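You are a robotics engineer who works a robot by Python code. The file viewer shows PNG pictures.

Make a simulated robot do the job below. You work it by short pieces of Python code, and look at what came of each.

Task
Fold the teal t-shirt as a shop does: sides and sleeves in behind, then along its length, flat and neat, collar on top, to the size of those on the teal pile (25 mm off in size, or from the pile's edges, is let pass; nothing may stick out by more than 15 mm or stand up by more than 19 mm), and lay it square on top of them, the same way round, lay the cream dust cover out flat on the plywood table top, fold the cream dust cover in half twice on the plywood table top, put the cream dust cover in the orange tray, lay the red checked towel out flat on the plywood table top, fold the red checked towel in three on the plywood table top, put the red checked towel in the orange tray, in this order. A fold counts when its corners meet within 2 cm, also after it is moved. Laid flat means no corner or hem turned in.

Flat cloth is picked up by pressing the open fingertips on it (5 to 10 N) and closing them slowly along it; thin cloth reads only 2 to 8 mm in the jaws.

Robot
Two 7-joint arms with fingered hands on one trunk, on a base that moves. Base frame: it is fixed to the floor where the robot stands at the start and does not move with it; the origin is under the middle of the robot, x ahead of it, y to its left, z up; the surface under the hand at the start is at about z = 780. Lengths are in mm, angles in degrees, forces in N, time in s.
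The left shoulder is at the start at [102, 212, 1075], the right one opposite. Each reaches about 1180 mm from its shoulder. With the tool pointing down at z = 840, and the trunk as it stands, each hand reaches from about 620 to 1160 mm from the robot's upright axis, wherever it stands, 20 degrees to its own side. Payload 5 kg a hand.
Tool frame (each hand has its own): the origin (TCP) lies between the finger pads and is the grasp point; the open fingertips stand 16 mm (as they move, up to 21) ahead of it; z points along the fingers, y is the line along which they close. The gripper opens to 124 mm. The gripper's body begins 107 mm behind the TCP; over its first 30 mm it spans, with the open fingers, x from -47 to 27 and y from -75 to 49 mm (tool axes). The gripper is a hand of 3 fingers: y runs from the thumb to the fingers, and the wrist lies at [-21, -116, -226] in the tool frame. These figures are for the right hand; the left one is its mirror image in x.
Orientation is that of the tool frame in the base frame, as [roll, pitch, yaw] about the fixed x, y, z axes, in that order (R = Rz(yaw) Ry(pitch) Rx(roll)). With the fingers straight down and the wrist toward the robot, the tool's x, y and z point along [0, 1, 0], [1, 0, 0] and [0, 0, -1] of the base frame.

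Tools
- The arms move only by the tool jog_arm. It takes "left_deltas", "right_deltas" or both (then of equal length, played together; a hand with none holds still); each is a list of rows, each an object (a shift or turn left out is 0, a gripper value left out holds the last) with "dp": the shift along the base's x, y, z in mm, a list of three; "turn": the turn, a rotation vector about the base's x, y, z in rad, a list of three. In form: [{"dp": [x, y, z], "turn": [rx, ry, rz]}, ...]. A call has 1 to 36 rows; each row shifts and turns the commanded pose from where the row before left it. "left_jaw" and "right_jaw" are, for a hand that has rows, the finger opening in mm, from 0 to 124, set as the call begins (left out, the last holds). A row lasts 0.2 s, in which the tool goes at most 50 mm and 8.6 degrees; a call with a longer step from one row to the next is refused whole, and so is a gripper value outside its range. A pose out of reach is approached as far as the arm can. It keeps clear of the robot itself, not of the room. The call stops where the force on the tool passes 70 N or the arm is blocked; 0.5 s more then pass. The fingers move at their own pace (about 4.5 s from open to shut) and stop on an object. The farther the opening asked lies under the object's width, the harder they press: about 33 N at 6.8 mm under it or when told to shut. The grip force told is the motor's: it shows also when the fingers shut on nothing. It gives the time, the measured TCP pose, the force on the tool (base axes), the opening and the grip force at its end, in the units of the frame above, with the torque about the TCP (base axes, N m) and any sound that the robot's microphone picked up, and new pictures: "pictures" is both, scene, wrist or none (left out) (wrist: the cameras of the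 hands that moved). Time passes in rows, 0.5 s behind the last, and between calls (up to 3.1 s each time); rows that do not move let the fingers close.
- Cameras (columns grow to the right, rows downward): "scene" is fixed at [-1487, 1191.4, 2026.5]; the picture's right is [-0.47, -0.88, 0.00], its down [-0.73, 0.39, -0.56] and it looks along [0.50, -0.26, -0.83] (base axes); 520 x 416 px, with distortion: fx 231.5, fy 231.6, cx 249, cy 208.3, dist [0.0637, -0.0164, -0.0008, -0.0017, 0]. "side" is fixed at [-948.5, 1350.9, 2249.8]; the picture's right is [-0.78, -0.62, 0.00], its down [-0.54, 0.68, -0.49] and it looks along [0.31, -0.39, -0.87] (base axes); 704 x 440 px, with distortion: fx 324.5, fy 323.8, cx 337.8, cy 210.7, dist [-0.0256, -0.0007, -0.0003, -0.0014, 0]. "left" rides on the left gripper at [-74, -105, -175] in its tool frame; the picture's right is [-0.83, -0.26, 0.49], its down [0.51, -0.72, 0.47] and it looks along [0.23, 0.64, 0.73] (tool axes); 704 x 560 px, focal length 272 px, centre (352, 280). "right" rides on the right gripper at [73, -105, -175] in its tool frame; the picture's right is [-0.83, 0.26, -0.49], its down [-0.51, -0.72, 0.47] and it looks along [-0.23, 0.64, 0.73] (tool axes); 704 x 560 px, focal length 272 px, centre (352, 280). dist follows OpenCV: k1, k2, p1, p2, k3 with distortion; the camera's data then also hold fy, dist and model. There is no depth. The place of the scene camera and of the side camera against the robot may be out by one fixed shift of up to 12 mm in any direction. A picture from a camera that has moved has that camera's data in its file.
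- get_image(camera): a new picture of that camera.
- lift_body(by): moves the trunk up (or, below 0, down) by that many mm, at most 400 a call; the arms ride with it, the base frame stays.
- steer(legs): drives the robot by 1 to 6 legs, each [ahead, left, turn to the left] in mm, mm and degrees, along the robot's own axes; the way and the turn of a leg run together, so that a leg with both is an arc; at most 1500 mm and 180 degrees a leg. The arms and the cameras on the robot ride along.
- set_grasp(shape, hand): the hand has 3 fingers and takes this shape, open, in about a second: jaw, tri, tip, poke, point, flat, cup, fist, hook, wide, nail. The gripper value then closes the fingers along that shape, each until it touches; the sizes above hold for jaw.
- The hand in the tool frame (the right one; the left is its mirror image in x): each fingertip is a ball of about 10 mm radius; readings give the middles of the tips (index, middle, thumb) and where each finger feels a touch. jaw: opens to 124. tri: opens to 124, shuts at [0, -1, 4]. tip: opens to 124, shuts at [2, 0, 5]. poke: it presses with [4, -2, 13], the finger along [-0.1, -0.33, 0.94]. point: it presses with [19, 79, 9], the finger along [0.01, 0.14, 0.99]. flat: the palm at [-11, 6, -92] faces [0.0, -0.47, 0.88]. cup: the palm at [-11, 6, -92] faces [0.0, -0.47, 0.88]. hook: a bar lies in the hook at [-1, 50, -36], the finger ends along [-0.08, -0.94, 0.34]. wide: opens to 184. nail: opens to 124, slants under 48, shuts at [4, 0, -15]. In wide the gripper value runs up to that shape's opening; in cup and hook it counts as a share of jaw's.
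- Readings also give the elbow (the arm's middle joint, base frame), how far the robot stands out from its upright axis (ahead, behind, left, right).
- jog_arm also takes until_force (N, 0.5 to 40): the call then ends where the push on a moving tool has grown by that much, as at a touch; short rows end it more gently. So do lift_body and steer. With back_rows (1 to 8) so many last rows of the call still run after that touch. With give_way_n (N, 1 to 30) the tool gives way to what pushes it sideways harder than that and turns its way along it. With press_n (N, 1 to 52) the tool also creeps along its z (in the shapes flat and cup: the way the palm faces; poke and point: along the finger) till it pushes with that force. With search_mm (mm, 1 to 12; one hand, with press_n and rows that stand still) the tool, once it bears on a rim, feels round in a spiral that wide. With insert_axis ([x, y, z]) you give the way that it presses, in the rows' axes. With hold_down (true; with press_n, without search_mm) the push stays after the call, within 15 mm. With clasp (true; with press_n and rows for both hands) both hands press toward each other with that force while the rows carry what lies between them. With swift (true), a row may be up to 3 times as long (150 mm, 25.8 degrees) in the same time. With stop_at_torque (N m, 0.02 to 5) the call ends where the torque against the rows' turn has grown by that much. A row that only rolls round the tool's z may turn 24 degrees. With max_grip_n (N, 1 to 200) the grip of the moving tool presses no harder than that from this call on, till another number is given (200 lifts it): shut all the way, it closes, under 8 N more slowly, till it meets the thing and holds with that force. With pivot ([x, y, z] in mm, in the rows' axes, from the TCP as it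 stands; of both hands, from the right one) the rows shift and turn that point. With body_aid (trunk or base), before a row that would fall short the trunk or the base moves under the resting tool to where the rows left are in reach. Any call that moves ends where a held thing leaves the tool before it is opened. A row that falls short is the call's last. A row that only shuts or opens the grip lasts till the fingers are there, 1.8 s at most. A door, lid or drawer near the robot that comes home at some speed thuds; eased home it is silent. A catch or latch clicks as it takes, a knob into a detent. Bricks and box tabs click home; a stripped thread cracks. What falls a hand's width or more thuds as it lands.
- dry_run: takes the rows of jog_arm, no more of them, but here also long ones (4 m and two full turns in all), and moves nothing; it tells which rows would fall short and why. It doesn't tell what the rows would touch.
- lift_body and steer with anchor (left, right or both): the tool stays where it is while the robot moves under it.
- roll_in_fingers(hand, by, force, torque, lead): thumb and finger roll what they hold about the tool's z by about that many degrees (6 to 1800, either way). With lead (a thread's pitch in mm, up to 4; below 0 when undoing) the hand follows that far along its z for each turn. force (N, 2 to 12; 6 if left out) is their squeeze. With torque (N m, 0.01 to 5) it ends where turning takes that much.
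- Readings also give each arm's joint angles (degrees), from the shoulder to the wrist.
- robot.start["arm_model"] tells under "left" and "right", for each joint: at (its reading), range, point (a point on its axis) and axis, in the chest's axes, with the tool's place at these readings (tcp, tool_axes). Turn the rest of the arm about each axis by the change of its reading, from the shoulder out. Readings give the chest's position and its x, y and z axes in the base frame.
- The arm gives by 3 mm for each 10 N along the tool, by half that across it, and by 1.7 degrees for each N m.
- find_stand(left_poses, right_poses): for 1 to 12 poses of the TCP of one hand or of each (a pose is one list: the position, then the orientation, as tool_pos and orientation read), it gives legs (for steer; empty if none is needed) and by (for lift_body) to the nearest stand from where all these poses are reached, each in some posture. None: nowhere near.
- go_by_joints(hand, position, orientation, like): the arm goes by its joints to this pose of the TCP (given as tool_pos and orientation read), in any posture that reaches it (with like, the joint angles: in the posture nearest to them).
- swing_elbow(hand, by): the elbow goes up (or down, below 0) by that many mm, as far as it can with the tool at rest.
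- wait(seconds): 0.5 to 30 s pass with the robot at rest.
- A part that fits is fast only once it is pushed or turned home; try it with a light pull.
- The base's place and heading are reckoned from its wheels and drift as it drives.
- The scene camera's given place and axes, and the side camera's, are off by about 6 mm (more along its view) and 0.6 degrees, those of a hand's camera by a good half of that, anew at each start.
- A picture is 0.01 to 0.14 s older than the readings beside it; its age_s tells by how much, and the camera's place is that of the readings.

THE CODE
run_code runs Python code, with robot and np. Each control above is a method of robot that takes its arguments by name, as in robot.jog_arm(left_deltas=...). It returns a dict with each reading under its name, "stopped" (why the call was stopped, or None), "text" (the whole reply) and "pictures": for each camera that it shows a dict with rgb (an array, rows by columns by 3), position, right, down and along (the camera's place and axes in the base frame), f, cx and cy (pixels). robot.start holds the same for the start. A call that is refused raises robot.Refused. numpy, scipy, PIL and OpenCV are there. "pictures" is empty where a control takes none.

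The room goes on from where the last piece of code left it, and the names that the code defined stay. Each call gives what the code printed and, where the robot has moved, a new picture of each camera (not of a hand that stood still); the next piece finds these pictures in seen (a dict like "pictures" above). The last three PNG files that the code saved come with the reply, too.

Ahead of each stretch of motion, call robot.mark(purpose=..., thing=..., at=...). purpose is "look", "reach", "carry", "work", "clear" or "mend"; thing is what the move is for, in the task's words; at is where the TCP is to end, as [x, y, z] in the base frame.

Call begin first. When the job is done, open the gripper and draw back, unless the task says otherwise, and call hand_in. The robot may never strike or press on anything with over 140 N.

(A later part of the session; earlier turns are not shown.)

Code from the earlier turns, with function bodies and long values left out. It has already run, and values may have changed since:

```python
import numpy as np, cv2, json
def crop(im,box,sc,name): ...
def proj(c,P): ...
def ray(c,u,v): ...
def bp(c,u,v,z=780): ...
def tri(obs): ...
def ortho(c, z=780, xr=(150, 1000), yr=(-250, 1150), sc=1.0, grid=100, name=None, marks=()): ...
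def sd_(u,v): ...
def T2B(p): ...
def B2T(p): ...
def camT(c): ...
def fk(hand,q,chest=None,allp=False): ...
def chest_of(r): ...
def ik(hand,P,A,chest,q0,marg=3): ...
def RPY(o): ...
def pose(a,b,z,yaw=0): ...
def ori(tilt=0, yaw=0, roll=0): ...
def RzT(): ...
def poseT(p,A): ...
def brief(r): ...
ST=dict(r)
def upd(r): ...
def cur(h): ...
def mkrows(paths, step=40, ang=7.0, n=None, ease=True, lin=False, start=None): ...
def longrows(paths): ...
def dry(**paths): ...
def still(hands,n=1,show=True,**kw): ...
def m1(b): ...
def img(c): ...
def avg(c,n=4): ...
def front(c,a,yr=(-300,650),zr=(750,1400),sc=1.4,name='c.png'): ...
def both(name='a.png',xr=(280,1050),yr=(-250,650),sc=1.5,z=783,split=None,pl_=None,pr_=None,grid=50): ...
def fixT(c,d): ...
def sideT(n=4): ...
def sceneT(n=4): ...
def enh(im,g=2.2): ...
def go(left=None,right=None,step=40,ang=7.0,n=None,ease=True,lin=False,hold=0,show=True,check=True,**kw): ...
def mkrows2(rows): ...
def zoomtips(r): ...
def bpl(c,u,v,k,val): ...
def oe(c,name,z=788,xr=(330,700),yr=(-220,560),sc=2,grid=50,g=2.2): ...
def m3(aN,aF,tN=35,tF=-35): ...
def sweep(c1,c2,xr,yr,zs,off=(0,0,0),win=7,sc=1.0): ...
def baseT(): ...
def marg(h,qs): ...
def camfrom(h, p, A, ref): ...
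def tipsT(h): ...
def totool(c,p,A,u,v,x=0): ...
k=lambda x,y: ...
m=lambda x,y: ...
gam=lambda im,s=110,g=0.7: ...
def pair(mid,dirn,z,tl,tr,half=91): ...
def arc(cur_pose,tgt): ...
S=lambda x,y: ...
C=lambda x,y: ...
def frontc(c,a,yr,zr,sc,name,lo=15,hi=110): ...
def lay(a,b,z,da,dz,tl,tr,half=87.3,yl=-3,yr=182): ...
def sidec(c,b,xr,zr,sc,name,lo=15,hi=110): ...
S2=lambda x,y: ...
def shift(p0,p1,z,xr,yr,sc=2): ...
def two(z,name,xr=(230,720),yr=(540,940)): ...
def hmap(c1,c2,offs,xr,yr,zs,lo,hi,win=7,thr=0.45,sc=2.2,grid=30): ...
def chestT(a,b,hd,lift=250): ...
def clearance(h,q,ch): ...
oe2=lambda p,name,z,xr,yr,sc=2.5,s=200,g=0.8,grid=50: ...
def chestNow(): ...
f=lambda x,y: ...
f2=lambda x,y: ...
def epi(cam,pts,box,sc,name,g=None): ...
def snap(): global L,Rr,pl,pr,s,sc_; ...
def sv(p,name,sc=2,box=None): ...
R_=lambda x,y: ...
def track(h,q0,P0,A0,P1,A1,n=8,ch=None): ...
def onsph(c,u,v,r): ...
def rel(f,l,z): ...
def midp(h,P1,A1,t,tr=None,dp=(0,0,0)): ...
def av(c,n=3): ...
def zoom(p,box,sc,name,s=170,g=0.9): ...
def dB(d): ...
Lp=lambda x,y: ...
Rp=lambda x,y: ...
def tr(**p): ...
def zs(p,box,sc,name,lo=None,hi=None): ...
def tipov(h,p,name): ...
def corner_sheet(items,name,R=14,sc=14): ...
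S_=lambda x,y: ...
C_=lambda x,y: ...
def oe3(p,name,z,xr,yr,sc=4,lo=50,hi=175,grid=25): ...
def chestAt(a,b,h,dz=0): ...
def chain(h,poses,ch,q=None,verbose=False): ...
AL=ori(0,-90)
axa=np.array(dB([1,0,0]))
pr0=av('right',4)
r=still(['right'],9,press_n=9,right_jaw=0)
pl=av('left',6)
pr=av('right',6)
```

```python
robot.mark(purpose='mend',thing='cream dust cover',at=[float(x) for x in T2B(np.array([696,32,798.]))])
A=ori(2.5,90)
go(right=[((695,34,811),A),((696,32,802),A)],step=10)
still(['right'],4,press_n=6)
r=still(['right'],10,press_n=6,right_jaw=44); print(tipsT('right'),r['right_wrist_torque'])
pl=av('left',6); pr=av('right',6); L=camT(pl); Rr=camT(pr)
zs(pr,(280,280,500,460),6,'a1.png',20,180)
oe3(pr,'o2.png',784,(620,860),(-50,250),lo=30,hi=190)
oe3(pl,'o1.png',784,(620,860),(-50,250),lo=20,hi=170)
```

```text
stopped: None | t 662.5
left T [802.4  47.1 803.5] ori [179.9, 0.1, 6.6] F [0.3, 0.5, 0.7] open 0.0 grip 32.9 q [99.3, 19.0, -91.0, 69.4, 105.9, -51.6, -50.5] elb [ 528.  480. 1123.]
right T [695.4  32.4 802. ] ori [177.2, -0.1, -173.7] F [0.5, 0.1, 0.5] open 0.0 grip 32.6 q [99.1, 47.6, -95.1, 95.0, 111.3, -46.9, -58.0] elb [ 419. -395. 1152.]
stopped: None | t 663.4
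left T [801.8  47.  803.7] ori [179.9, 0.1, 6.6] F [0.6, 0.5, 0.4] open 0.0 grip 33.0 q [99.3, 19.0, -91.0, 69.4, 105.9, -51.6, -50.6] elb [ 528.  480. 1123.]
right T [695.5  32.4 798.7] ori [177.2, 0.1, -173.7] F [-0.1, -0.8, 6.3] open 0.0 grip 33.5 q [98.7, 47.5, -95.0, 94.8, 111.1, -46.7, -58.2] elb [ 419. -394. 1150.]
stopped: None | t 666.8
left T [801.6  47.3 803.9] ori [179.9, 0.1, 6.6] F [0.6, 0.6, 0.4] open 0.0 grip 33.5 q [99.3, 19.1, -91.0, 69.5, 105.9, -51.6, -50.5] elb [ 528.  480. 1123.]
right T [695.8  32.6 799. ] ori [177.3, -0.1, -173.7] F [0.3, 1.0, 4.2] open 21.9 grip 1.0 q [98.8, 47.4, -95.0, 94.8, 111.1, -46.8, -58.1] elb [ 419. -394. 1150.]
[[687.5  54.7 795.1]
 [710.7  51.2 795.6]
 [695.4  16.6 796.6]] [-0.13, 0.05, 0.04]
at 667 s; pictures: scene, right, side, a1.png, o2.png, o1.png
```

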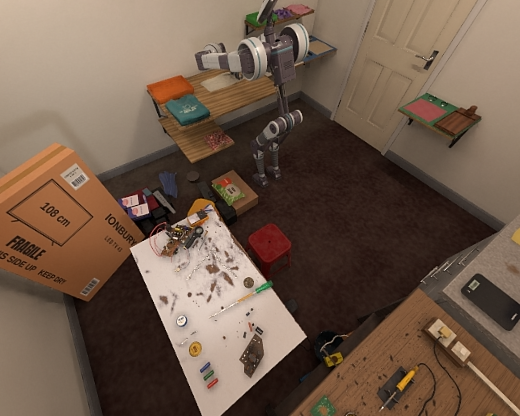

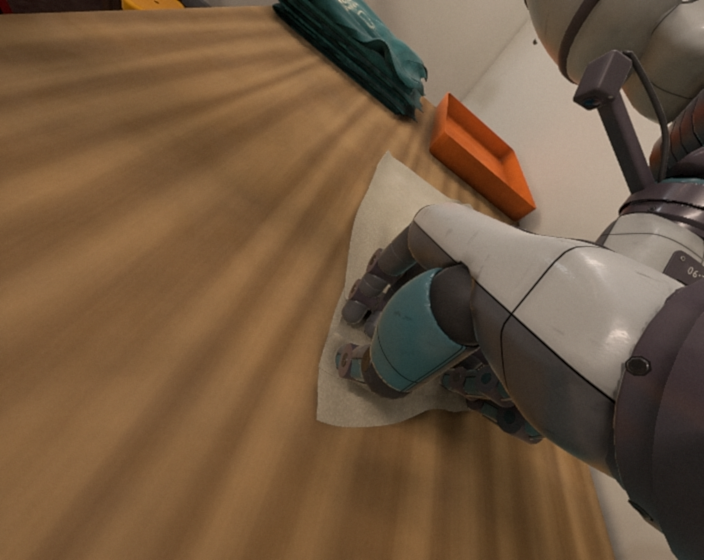

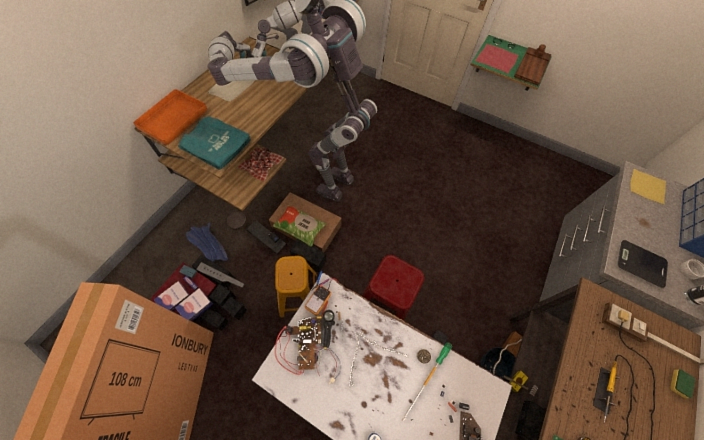

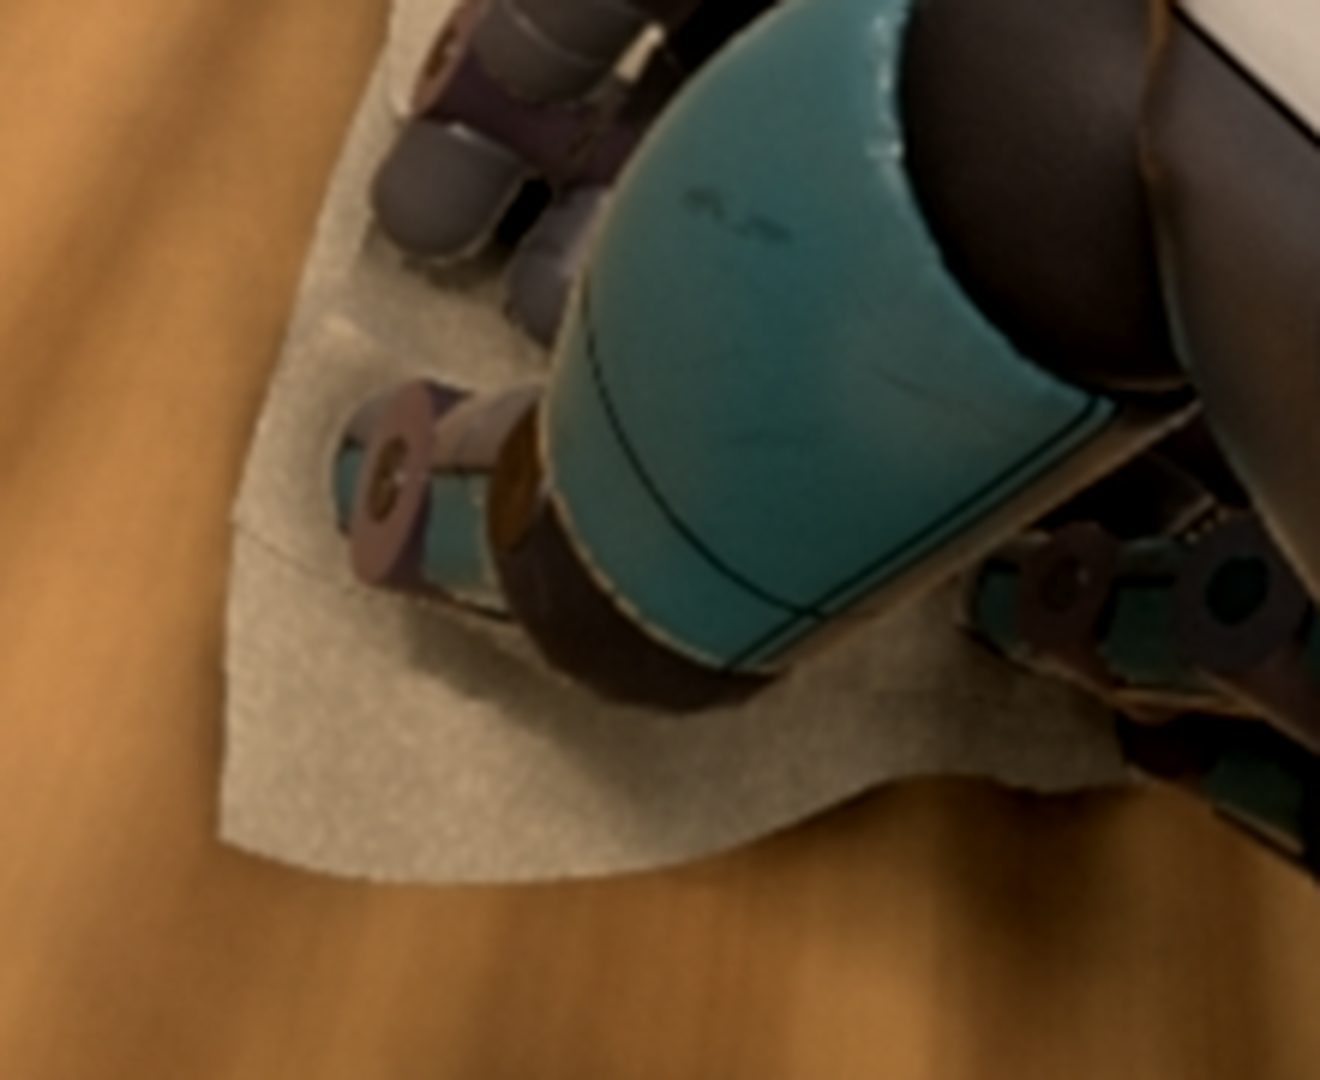

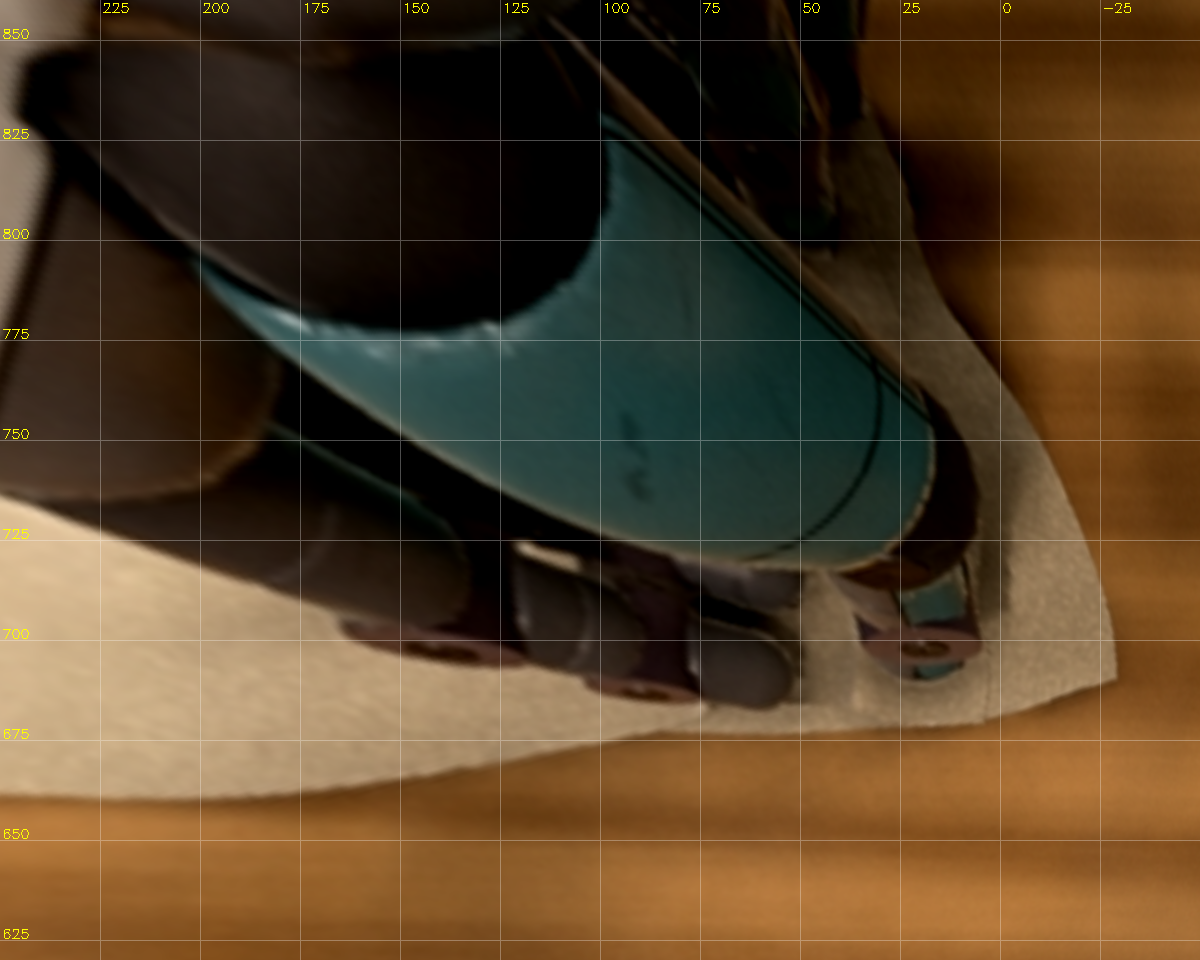

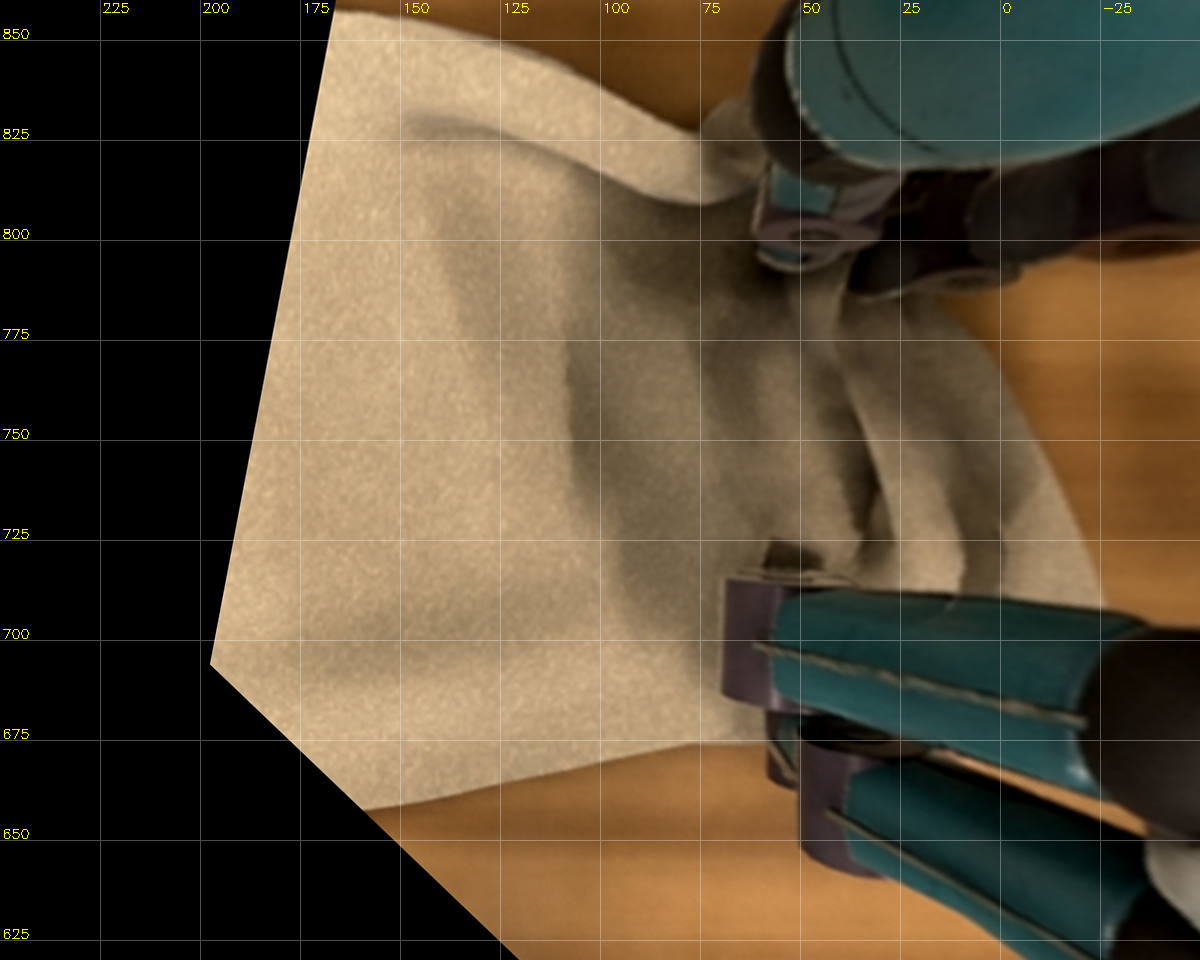

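```python
rows=[{'dp':[0,0,0],'turn':[float(x) for x in -axa*np.radians(1.2)]}]*2+[{'dp':[0,0,0]}]*2
r=upd(robot.jog_arm(right_deltas=rows,press_n=7,right_jaw=25)); brief(r); print(tipsT('right'),r['right_wrist_torque'],r['right_fingertips'])
pr=av('right',4)
oe3(pr,'o2.png',784,(620,860),(-60,140),lo=30,hi=190,sc=5)
```

```text
stopped: None | t 667.8
left T [801.4  47.3 803.9] ori [179.9, 0.1, 6.6] F [0.4, 0.6, 0.3] open 0.0 grip 32.9 q [99.3, 19.1, -91.0, 69.5, 105.9, -51.6, -50.5] elb [ 528.  480. 1123.]
right T [695.5  33.2 798.6] ori [179.6, -0.3, -173.7] F [0.4, 1.6, 7.2] open 25.8 grip 0.0 q [100.0, 46.6, -96.2, 94.9, 108.8, -47.7, -55.2] elb [ 426. -389. 1155.]
[[687.2  55.  793.9]
 [711.7  55.2 794.3]
 [696.1  10.5 795.7]] [-0.09, 0.07, 0.03] [[8.3, 21.8, 4.9], [-16.2, 22.0, 4.4], [-0.6, -22.7, 2.7]]
at 668 s; pictures: scene, right, side, o2.png
```

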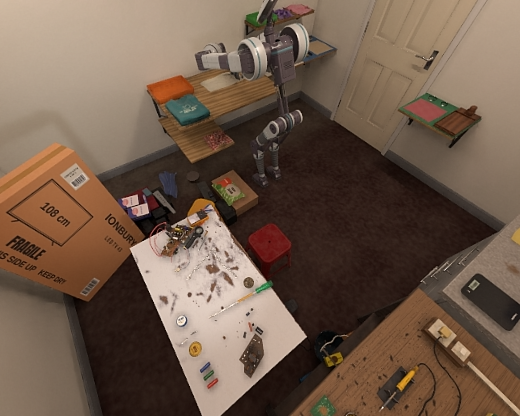

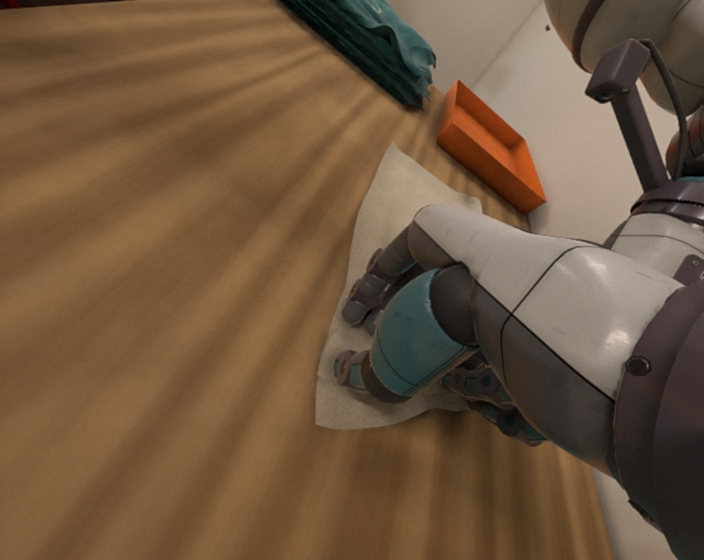

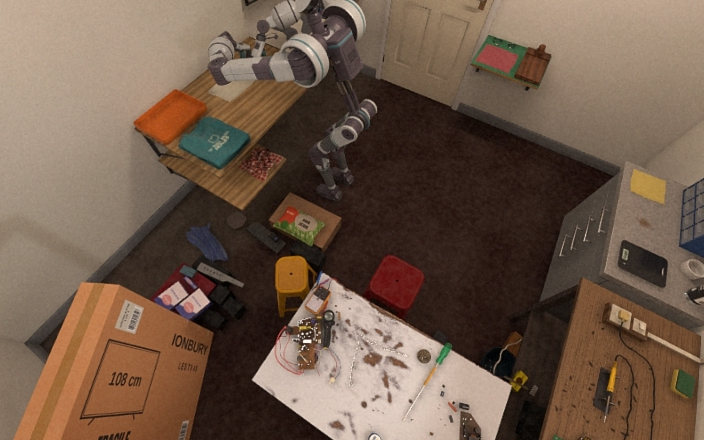

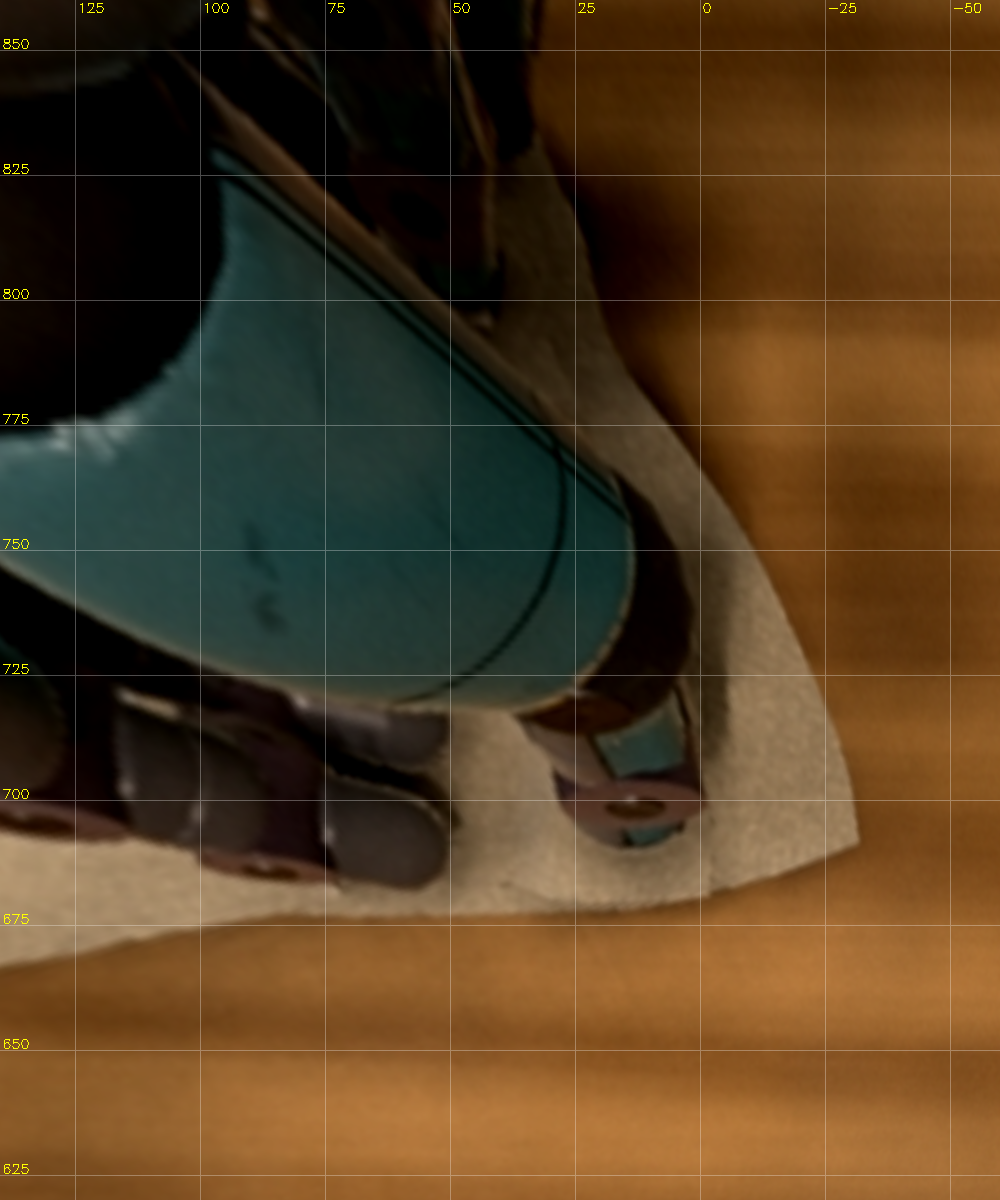

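```python
robot.mark(purpose='mend',thing='cream dust cover',at=[float(x) for x in T2B(np.array([694,66,798.]))])
A=ori(1,90)
go(right=[((695.5,33,812),A),((695,36,822),A)],step=10)
go(right=[((694,66,816),A)],n=11,right_jaw=94)
pl=av('left',6); pr=av('right',6); L=camT(pl); Rr=camT(pr)
print(tipsT('right'))
oe3(pr,'o2.png',784,(620,860),(-60,240),lo=30,hi=190)
oe3(pl,'o1.png',784,(620,860),(-60,240),lo=20,hi=170)
zs(pr,(330,120,470,230),8,'a1.png',30,200)
```

```text
stopped: None | t 668.9
left T [801.9  47.3 803.8] ori [179.9, 0.1, 6.6] F [0.1, 0.5, 0.6] open 0.0 grip 33.3 q [99.3, 19.1, -91.0, 69.5, 105.9, -51.6, -50.5] elb [ 528.  480. 1123.]
right T [695.2  34.4 819.5] ori [179.3, 0.0, -173.7] F [0.5, -0.2, 0.3] open 24.3 grip 0.1 q [100.9, 47.4, -95.2, 96.5, 108.6, -48.5, -53.9] elb [ 423. -394. 1163.]
stopped: None | t 671.3
left T [801.9  47.3 803.7] ori [179.9, 0.1, 6.6] F [0.3, 0.5, 0.5] open 0.0 grip 33.0 q [99.2, 19.0, -91.0, 69.5, 105.9, -51.5, -50.5] elb [ 528.  480. 1124.]
right T [693.7  66.6 815.6] ori [178.9, 0.2, -173.7] F [0.6, -0.1, 0.3] open 96.6 grip 0.0 q [101.0, 44.8, -96.0, 96.7, 107.0, -46.6, -51.0] elb [ 437. -377. 1160.]
[[685.1 122.6 811.5]
 [710.2 123.7 811.7]
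 [693.4   8.7 810.3]]
at 671 s; pictures: scene, right, side, o2.png, o1.png, a1.png
```

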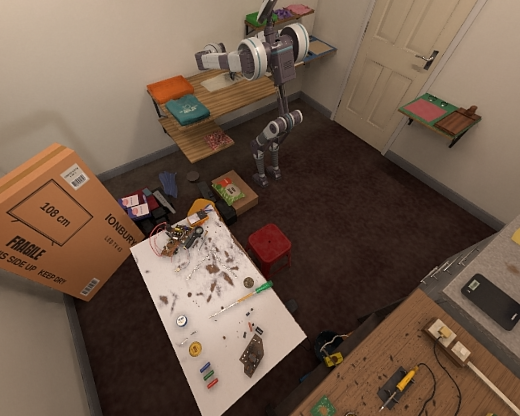

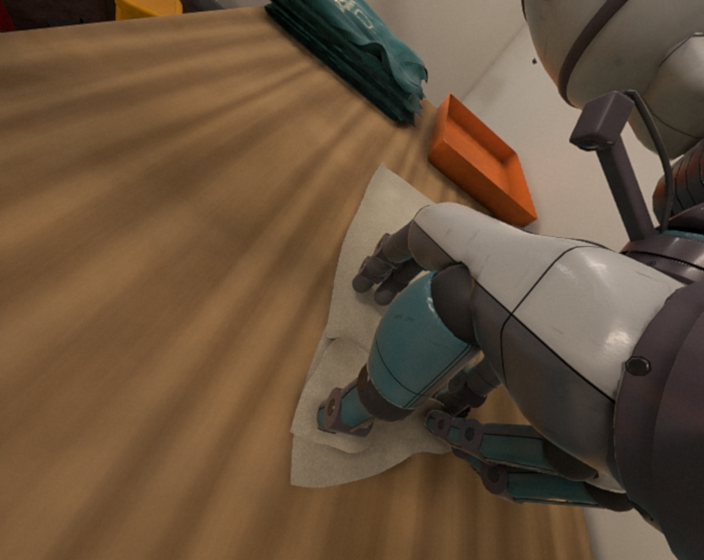

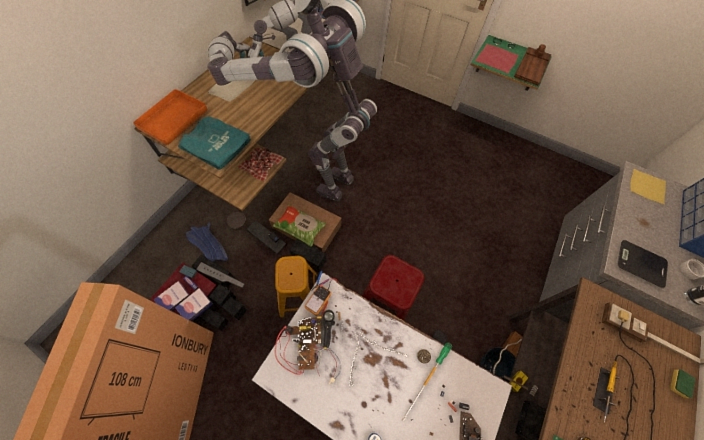

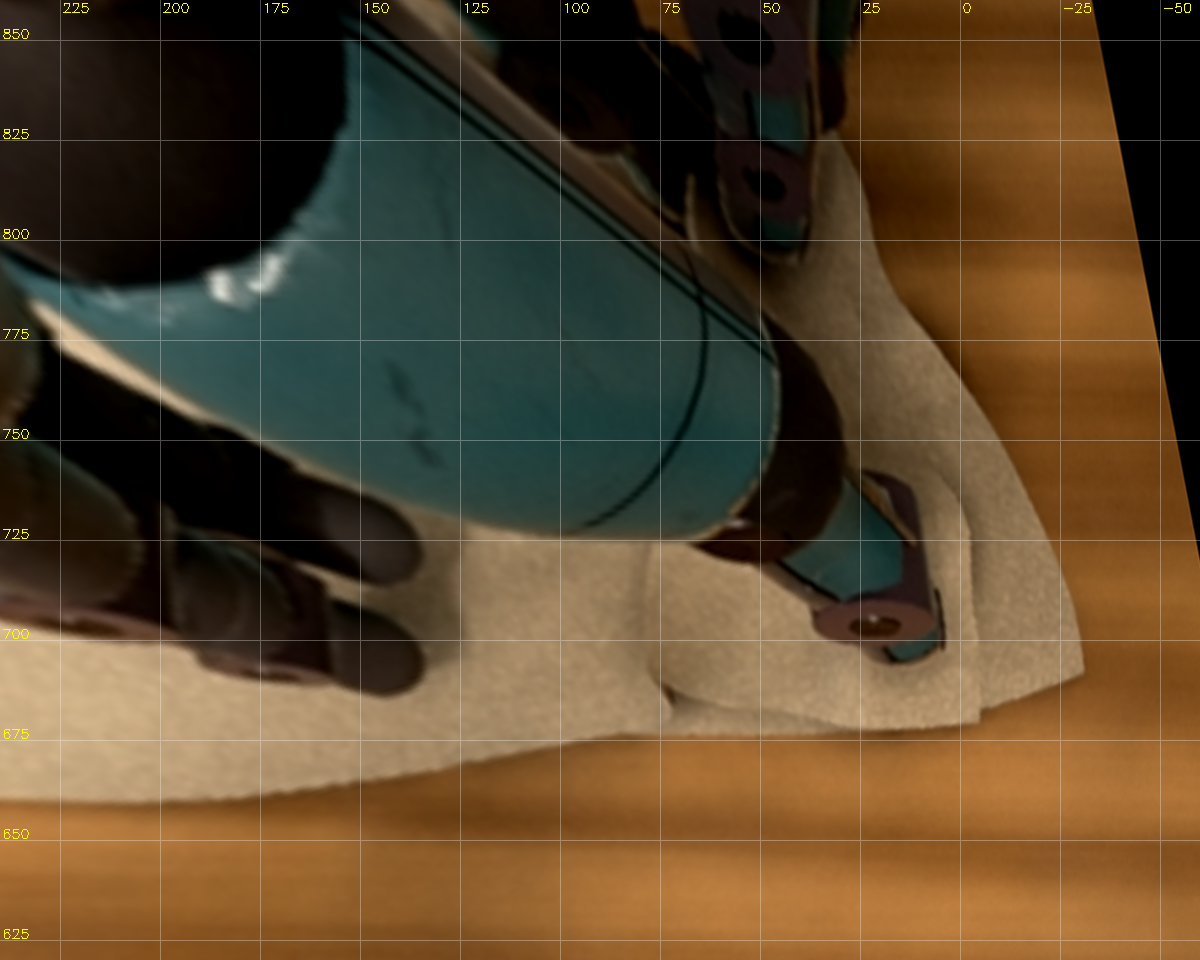

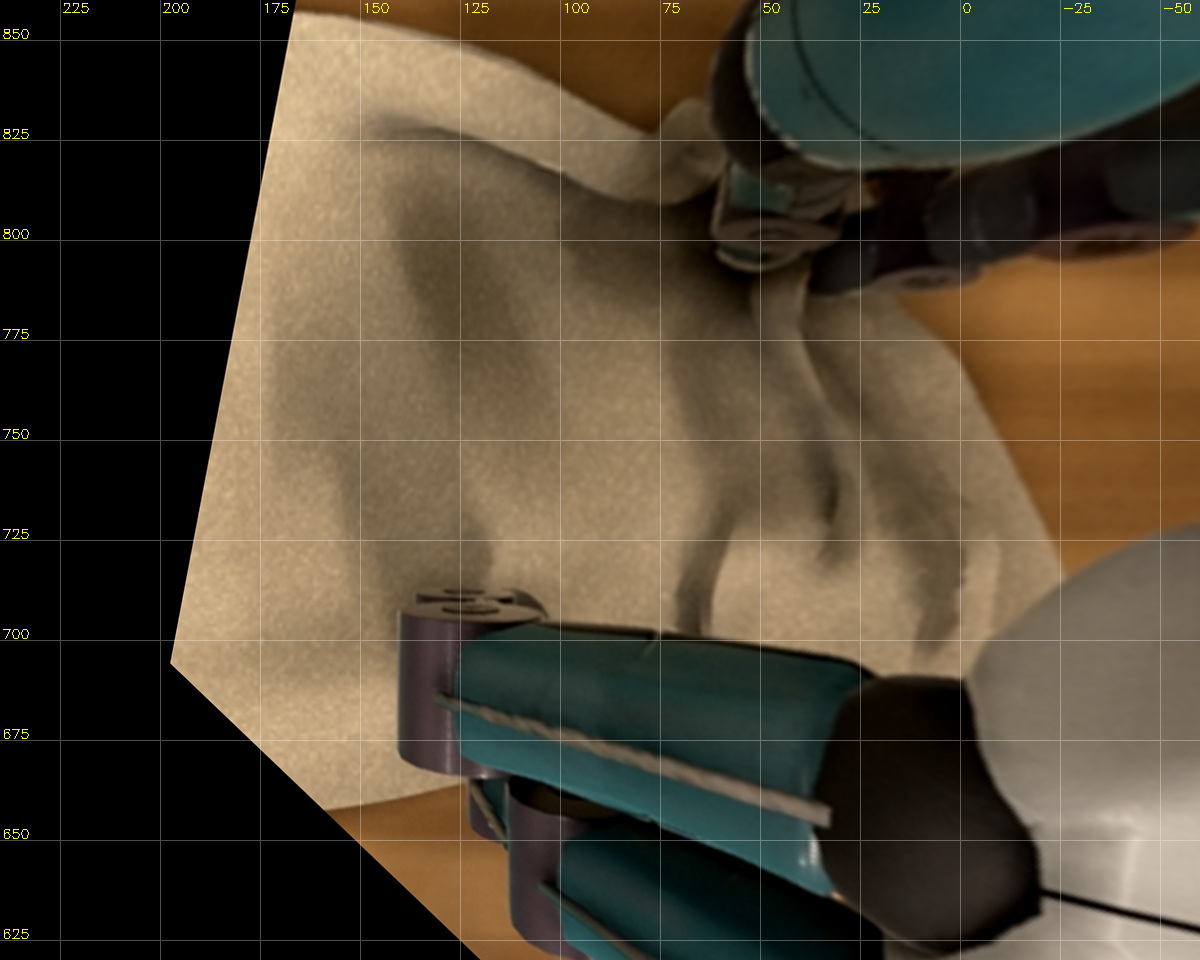

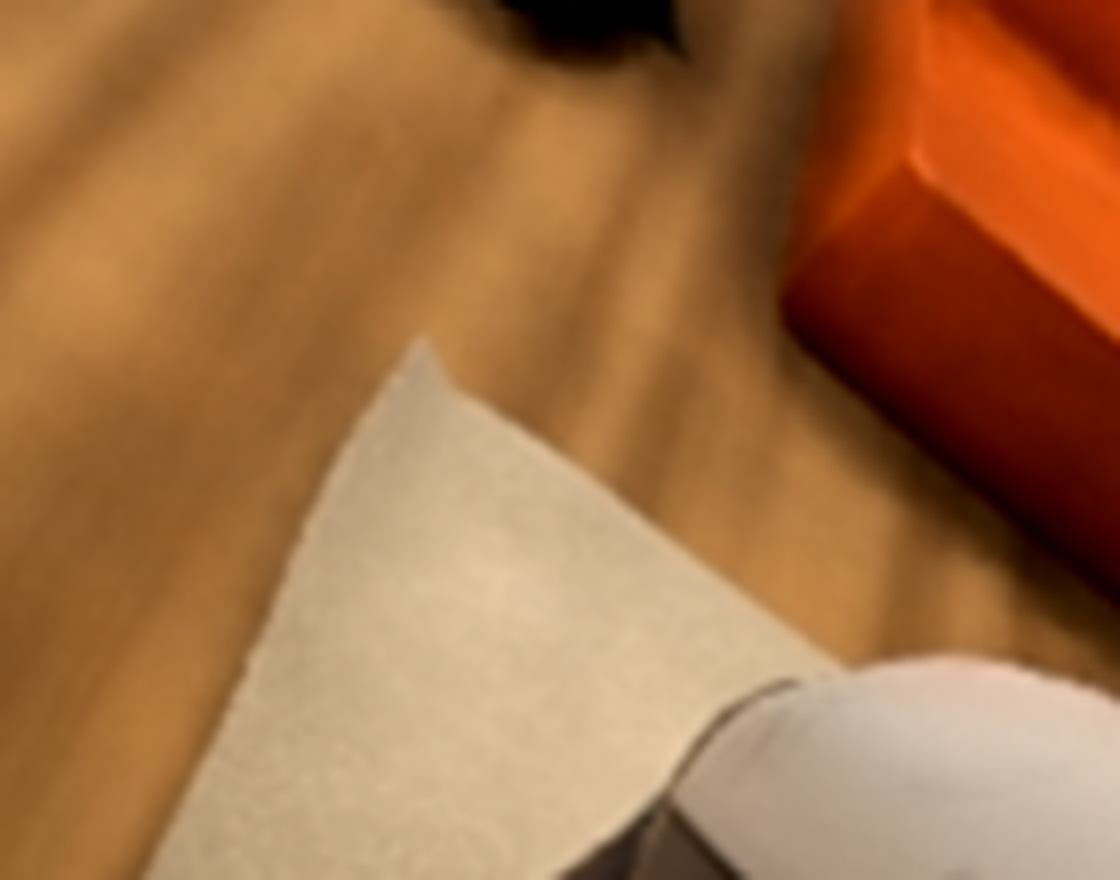

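```python
A=ori(1,90)
go(right=[((692,64,803),A)],step=8)
r=still(['right'],5,press_n=7); print(tipsT('right'),r['right_wrist_torque'])
rows=[{'dp':dB([1.1,-2.6,0]),'turn':[0,0,float(np.radians(0.9))]}]*5+[{'dp':[0,0,0]}]*2
r=upd(robot.jog_arm(right_deltas=rows,press_n=7,right_jaw=121)); brief(r); print(tipsT('right'),r['right_wrist_torque'])
pl=av('left',6); pr=av('right',6); L=camT(pl); Rr=camT(pr)
oe3(pr,'o2.png',784,(620,860),(-60,240),lo=30,hi=190)
oe3(pl,'o1.png',784,(620,860),(-60,240),lo=20,hi=170)
```

```text
stopped: None | t 672.1
left T [801.8  47.2 803.7] ori [179.9, 0.1, 6.6] F [0.4, 0.6, 0.8] open 0.0 grip 33.0 q [99.2, 19.1, -91.0, 69.5, 105.9, -51.5, -50.5] elb [ 528.  480. 1124.]
right T [692.1  64.6 802.5] ori [178.8, 0.2, -173.7] F [0.4, 0.0, 0.6] open 96.6 grip 0.0 q [99.8, 44.7, -95.9, 96.1, 106.6, -46.0, -51.8] elb [ 435. -377. 1152.]
stopped: None | t 673.6
left T [801.4  47.2 803.8] ori [179.9, 0.1, 6.6] F [0.2, 0.4, 0.7] open 0.0 grip 32.8 q [99.2, 19.0, -91.0, 69.4, 105.9, -51.5, -50.5] elb [ 528.  480. 1123.]
right T [692.4  65.  798.7] ori [179.1, 0.0, -173.8] F [0.5, -0.6, 6.9] open 78.0 grip 2.0 q [99.5, 44.4, -95.9, 95.6, 106.5, -46.2, -51.7] elb [ 437. -375. 1150.]
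[[684.1 112.3 793.3]
 [708.4 113.1 794.6]
 [691.8  16.8 793.4]] [-0.18, 0.08, 0.03]
stopped: None | t 675.5
left T [801.6  47.2 803.9] ori [179.9, 0.1, 6.6] F [0.6, 0.5, 0.5] open 0.0 grip 33.8 q [99.2, 19.0, -91.0, 69.5, 105.9, -51.5, -50.5] elb [ 528.  480. 1124.]
right T [697.6  51.4 796.8] ori [178.6, 0.0, -169.0] F [0.2, -0.1, 3.8] open 113.1 grip 0.0 q [98.2, 44.4, -93.8, 92.8, 110.3, -50.4, -60.2] elb [ 434. -375. 1143.]
[[683.4 120.7 794.1]
 [707.8 122.9 794.1]
 [702.9 -19.5 793.5]] [-0.1, 0.04, 0.04]
at 680 s; pictures: scene, right, side, o2.png, o1.png
```

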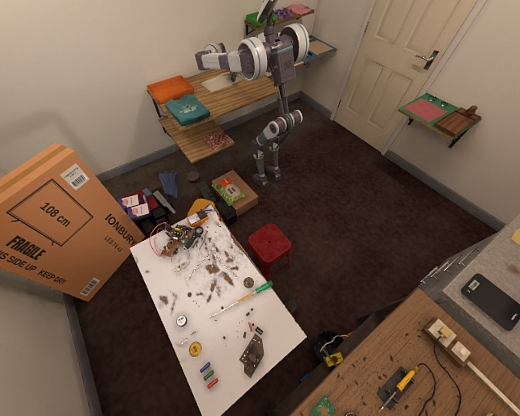

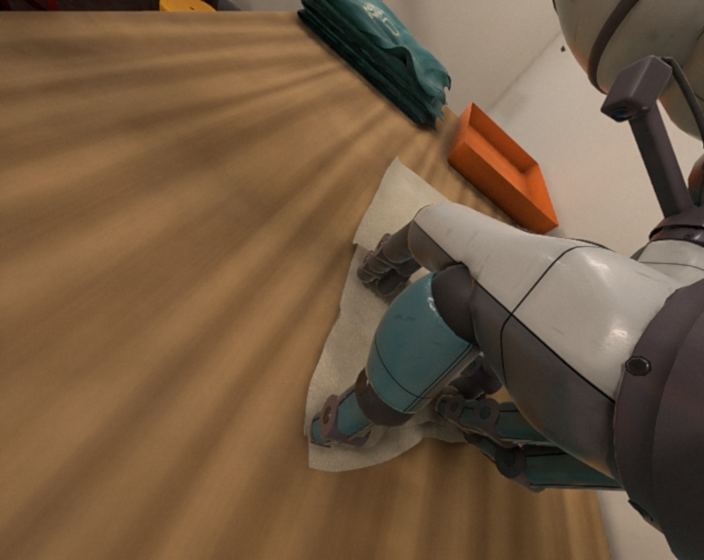

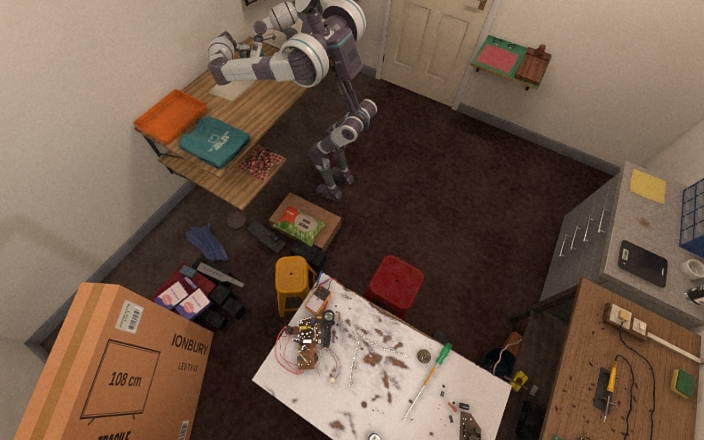

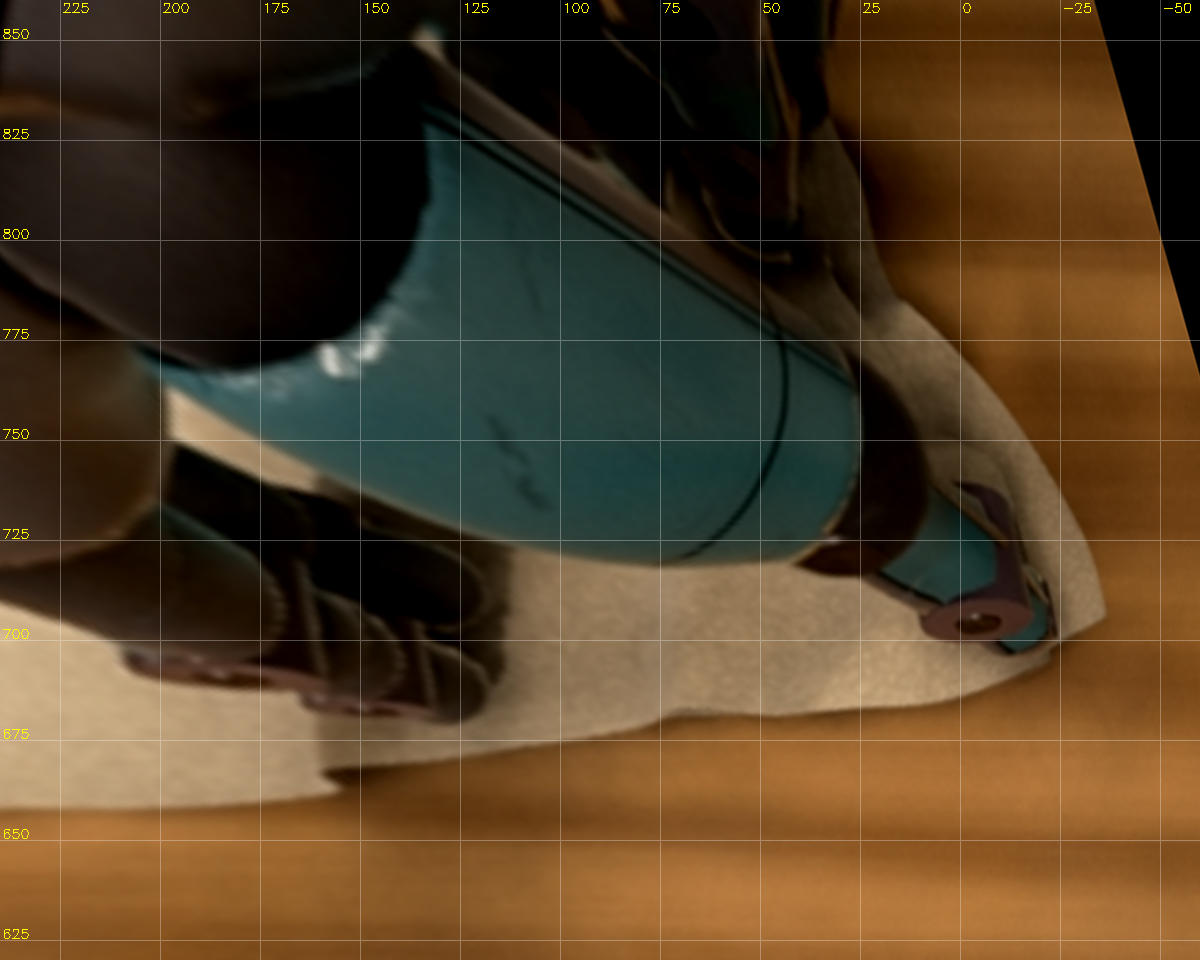

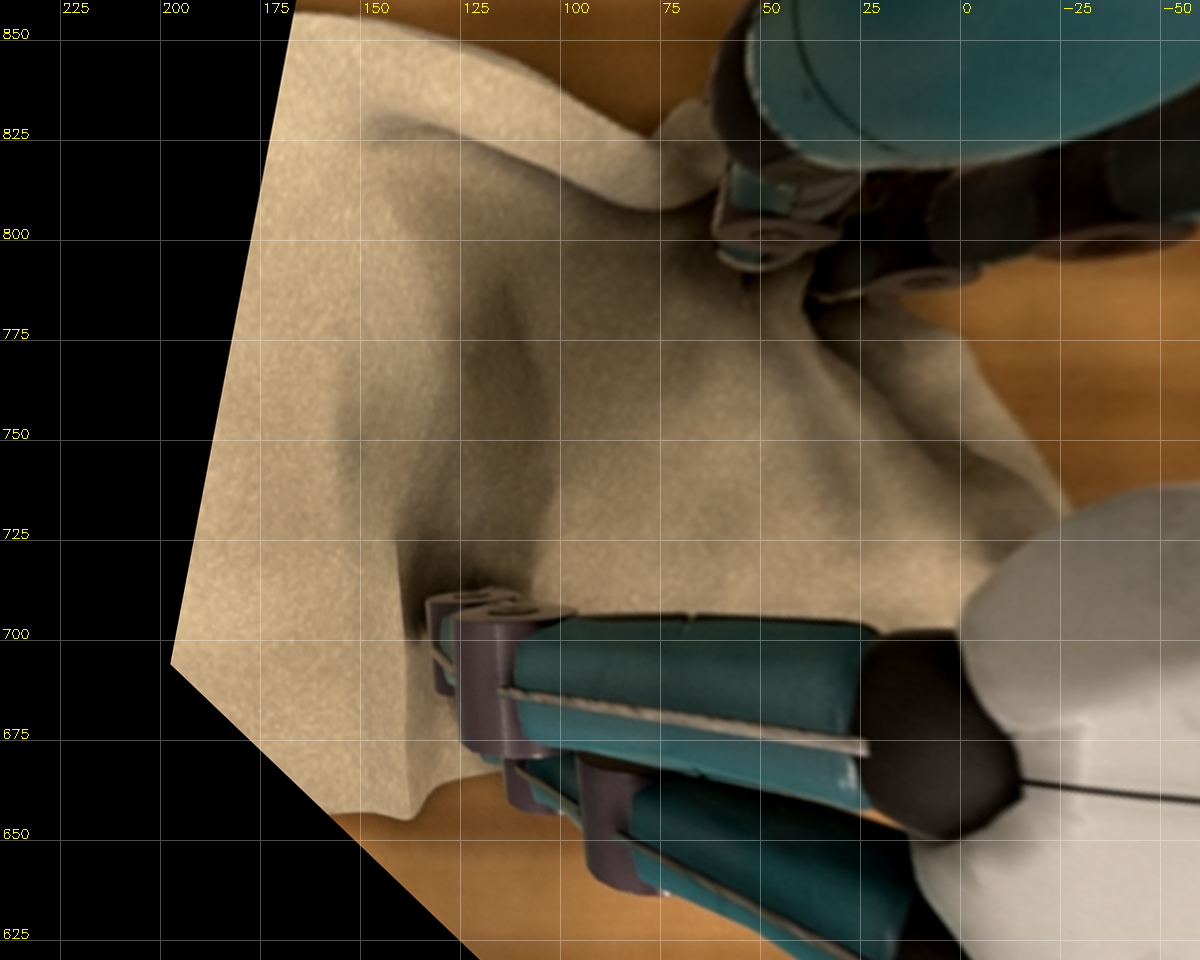

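```python
pr=av('right',10); Rr=camT(pr)
print('L tip',bp(Rr,397,157,783),bp(Rr,397,157,788))
zs(pr,(335,140,445,290),7,'a0.png',30,200)
zs(pr,(290,270,400,480),5.5,'a1.png',30,190)
oe3(pr,'o2.png',783,(620,860),(130,470),lo=30,hi=200,sc=3.5)
```

```text
L tip [658.4848442  398.80670905 783.        ] [657.79167826 386.40690685 788.        ]
at 685 s; pictures: a0.png, a1.png, o2.png
```

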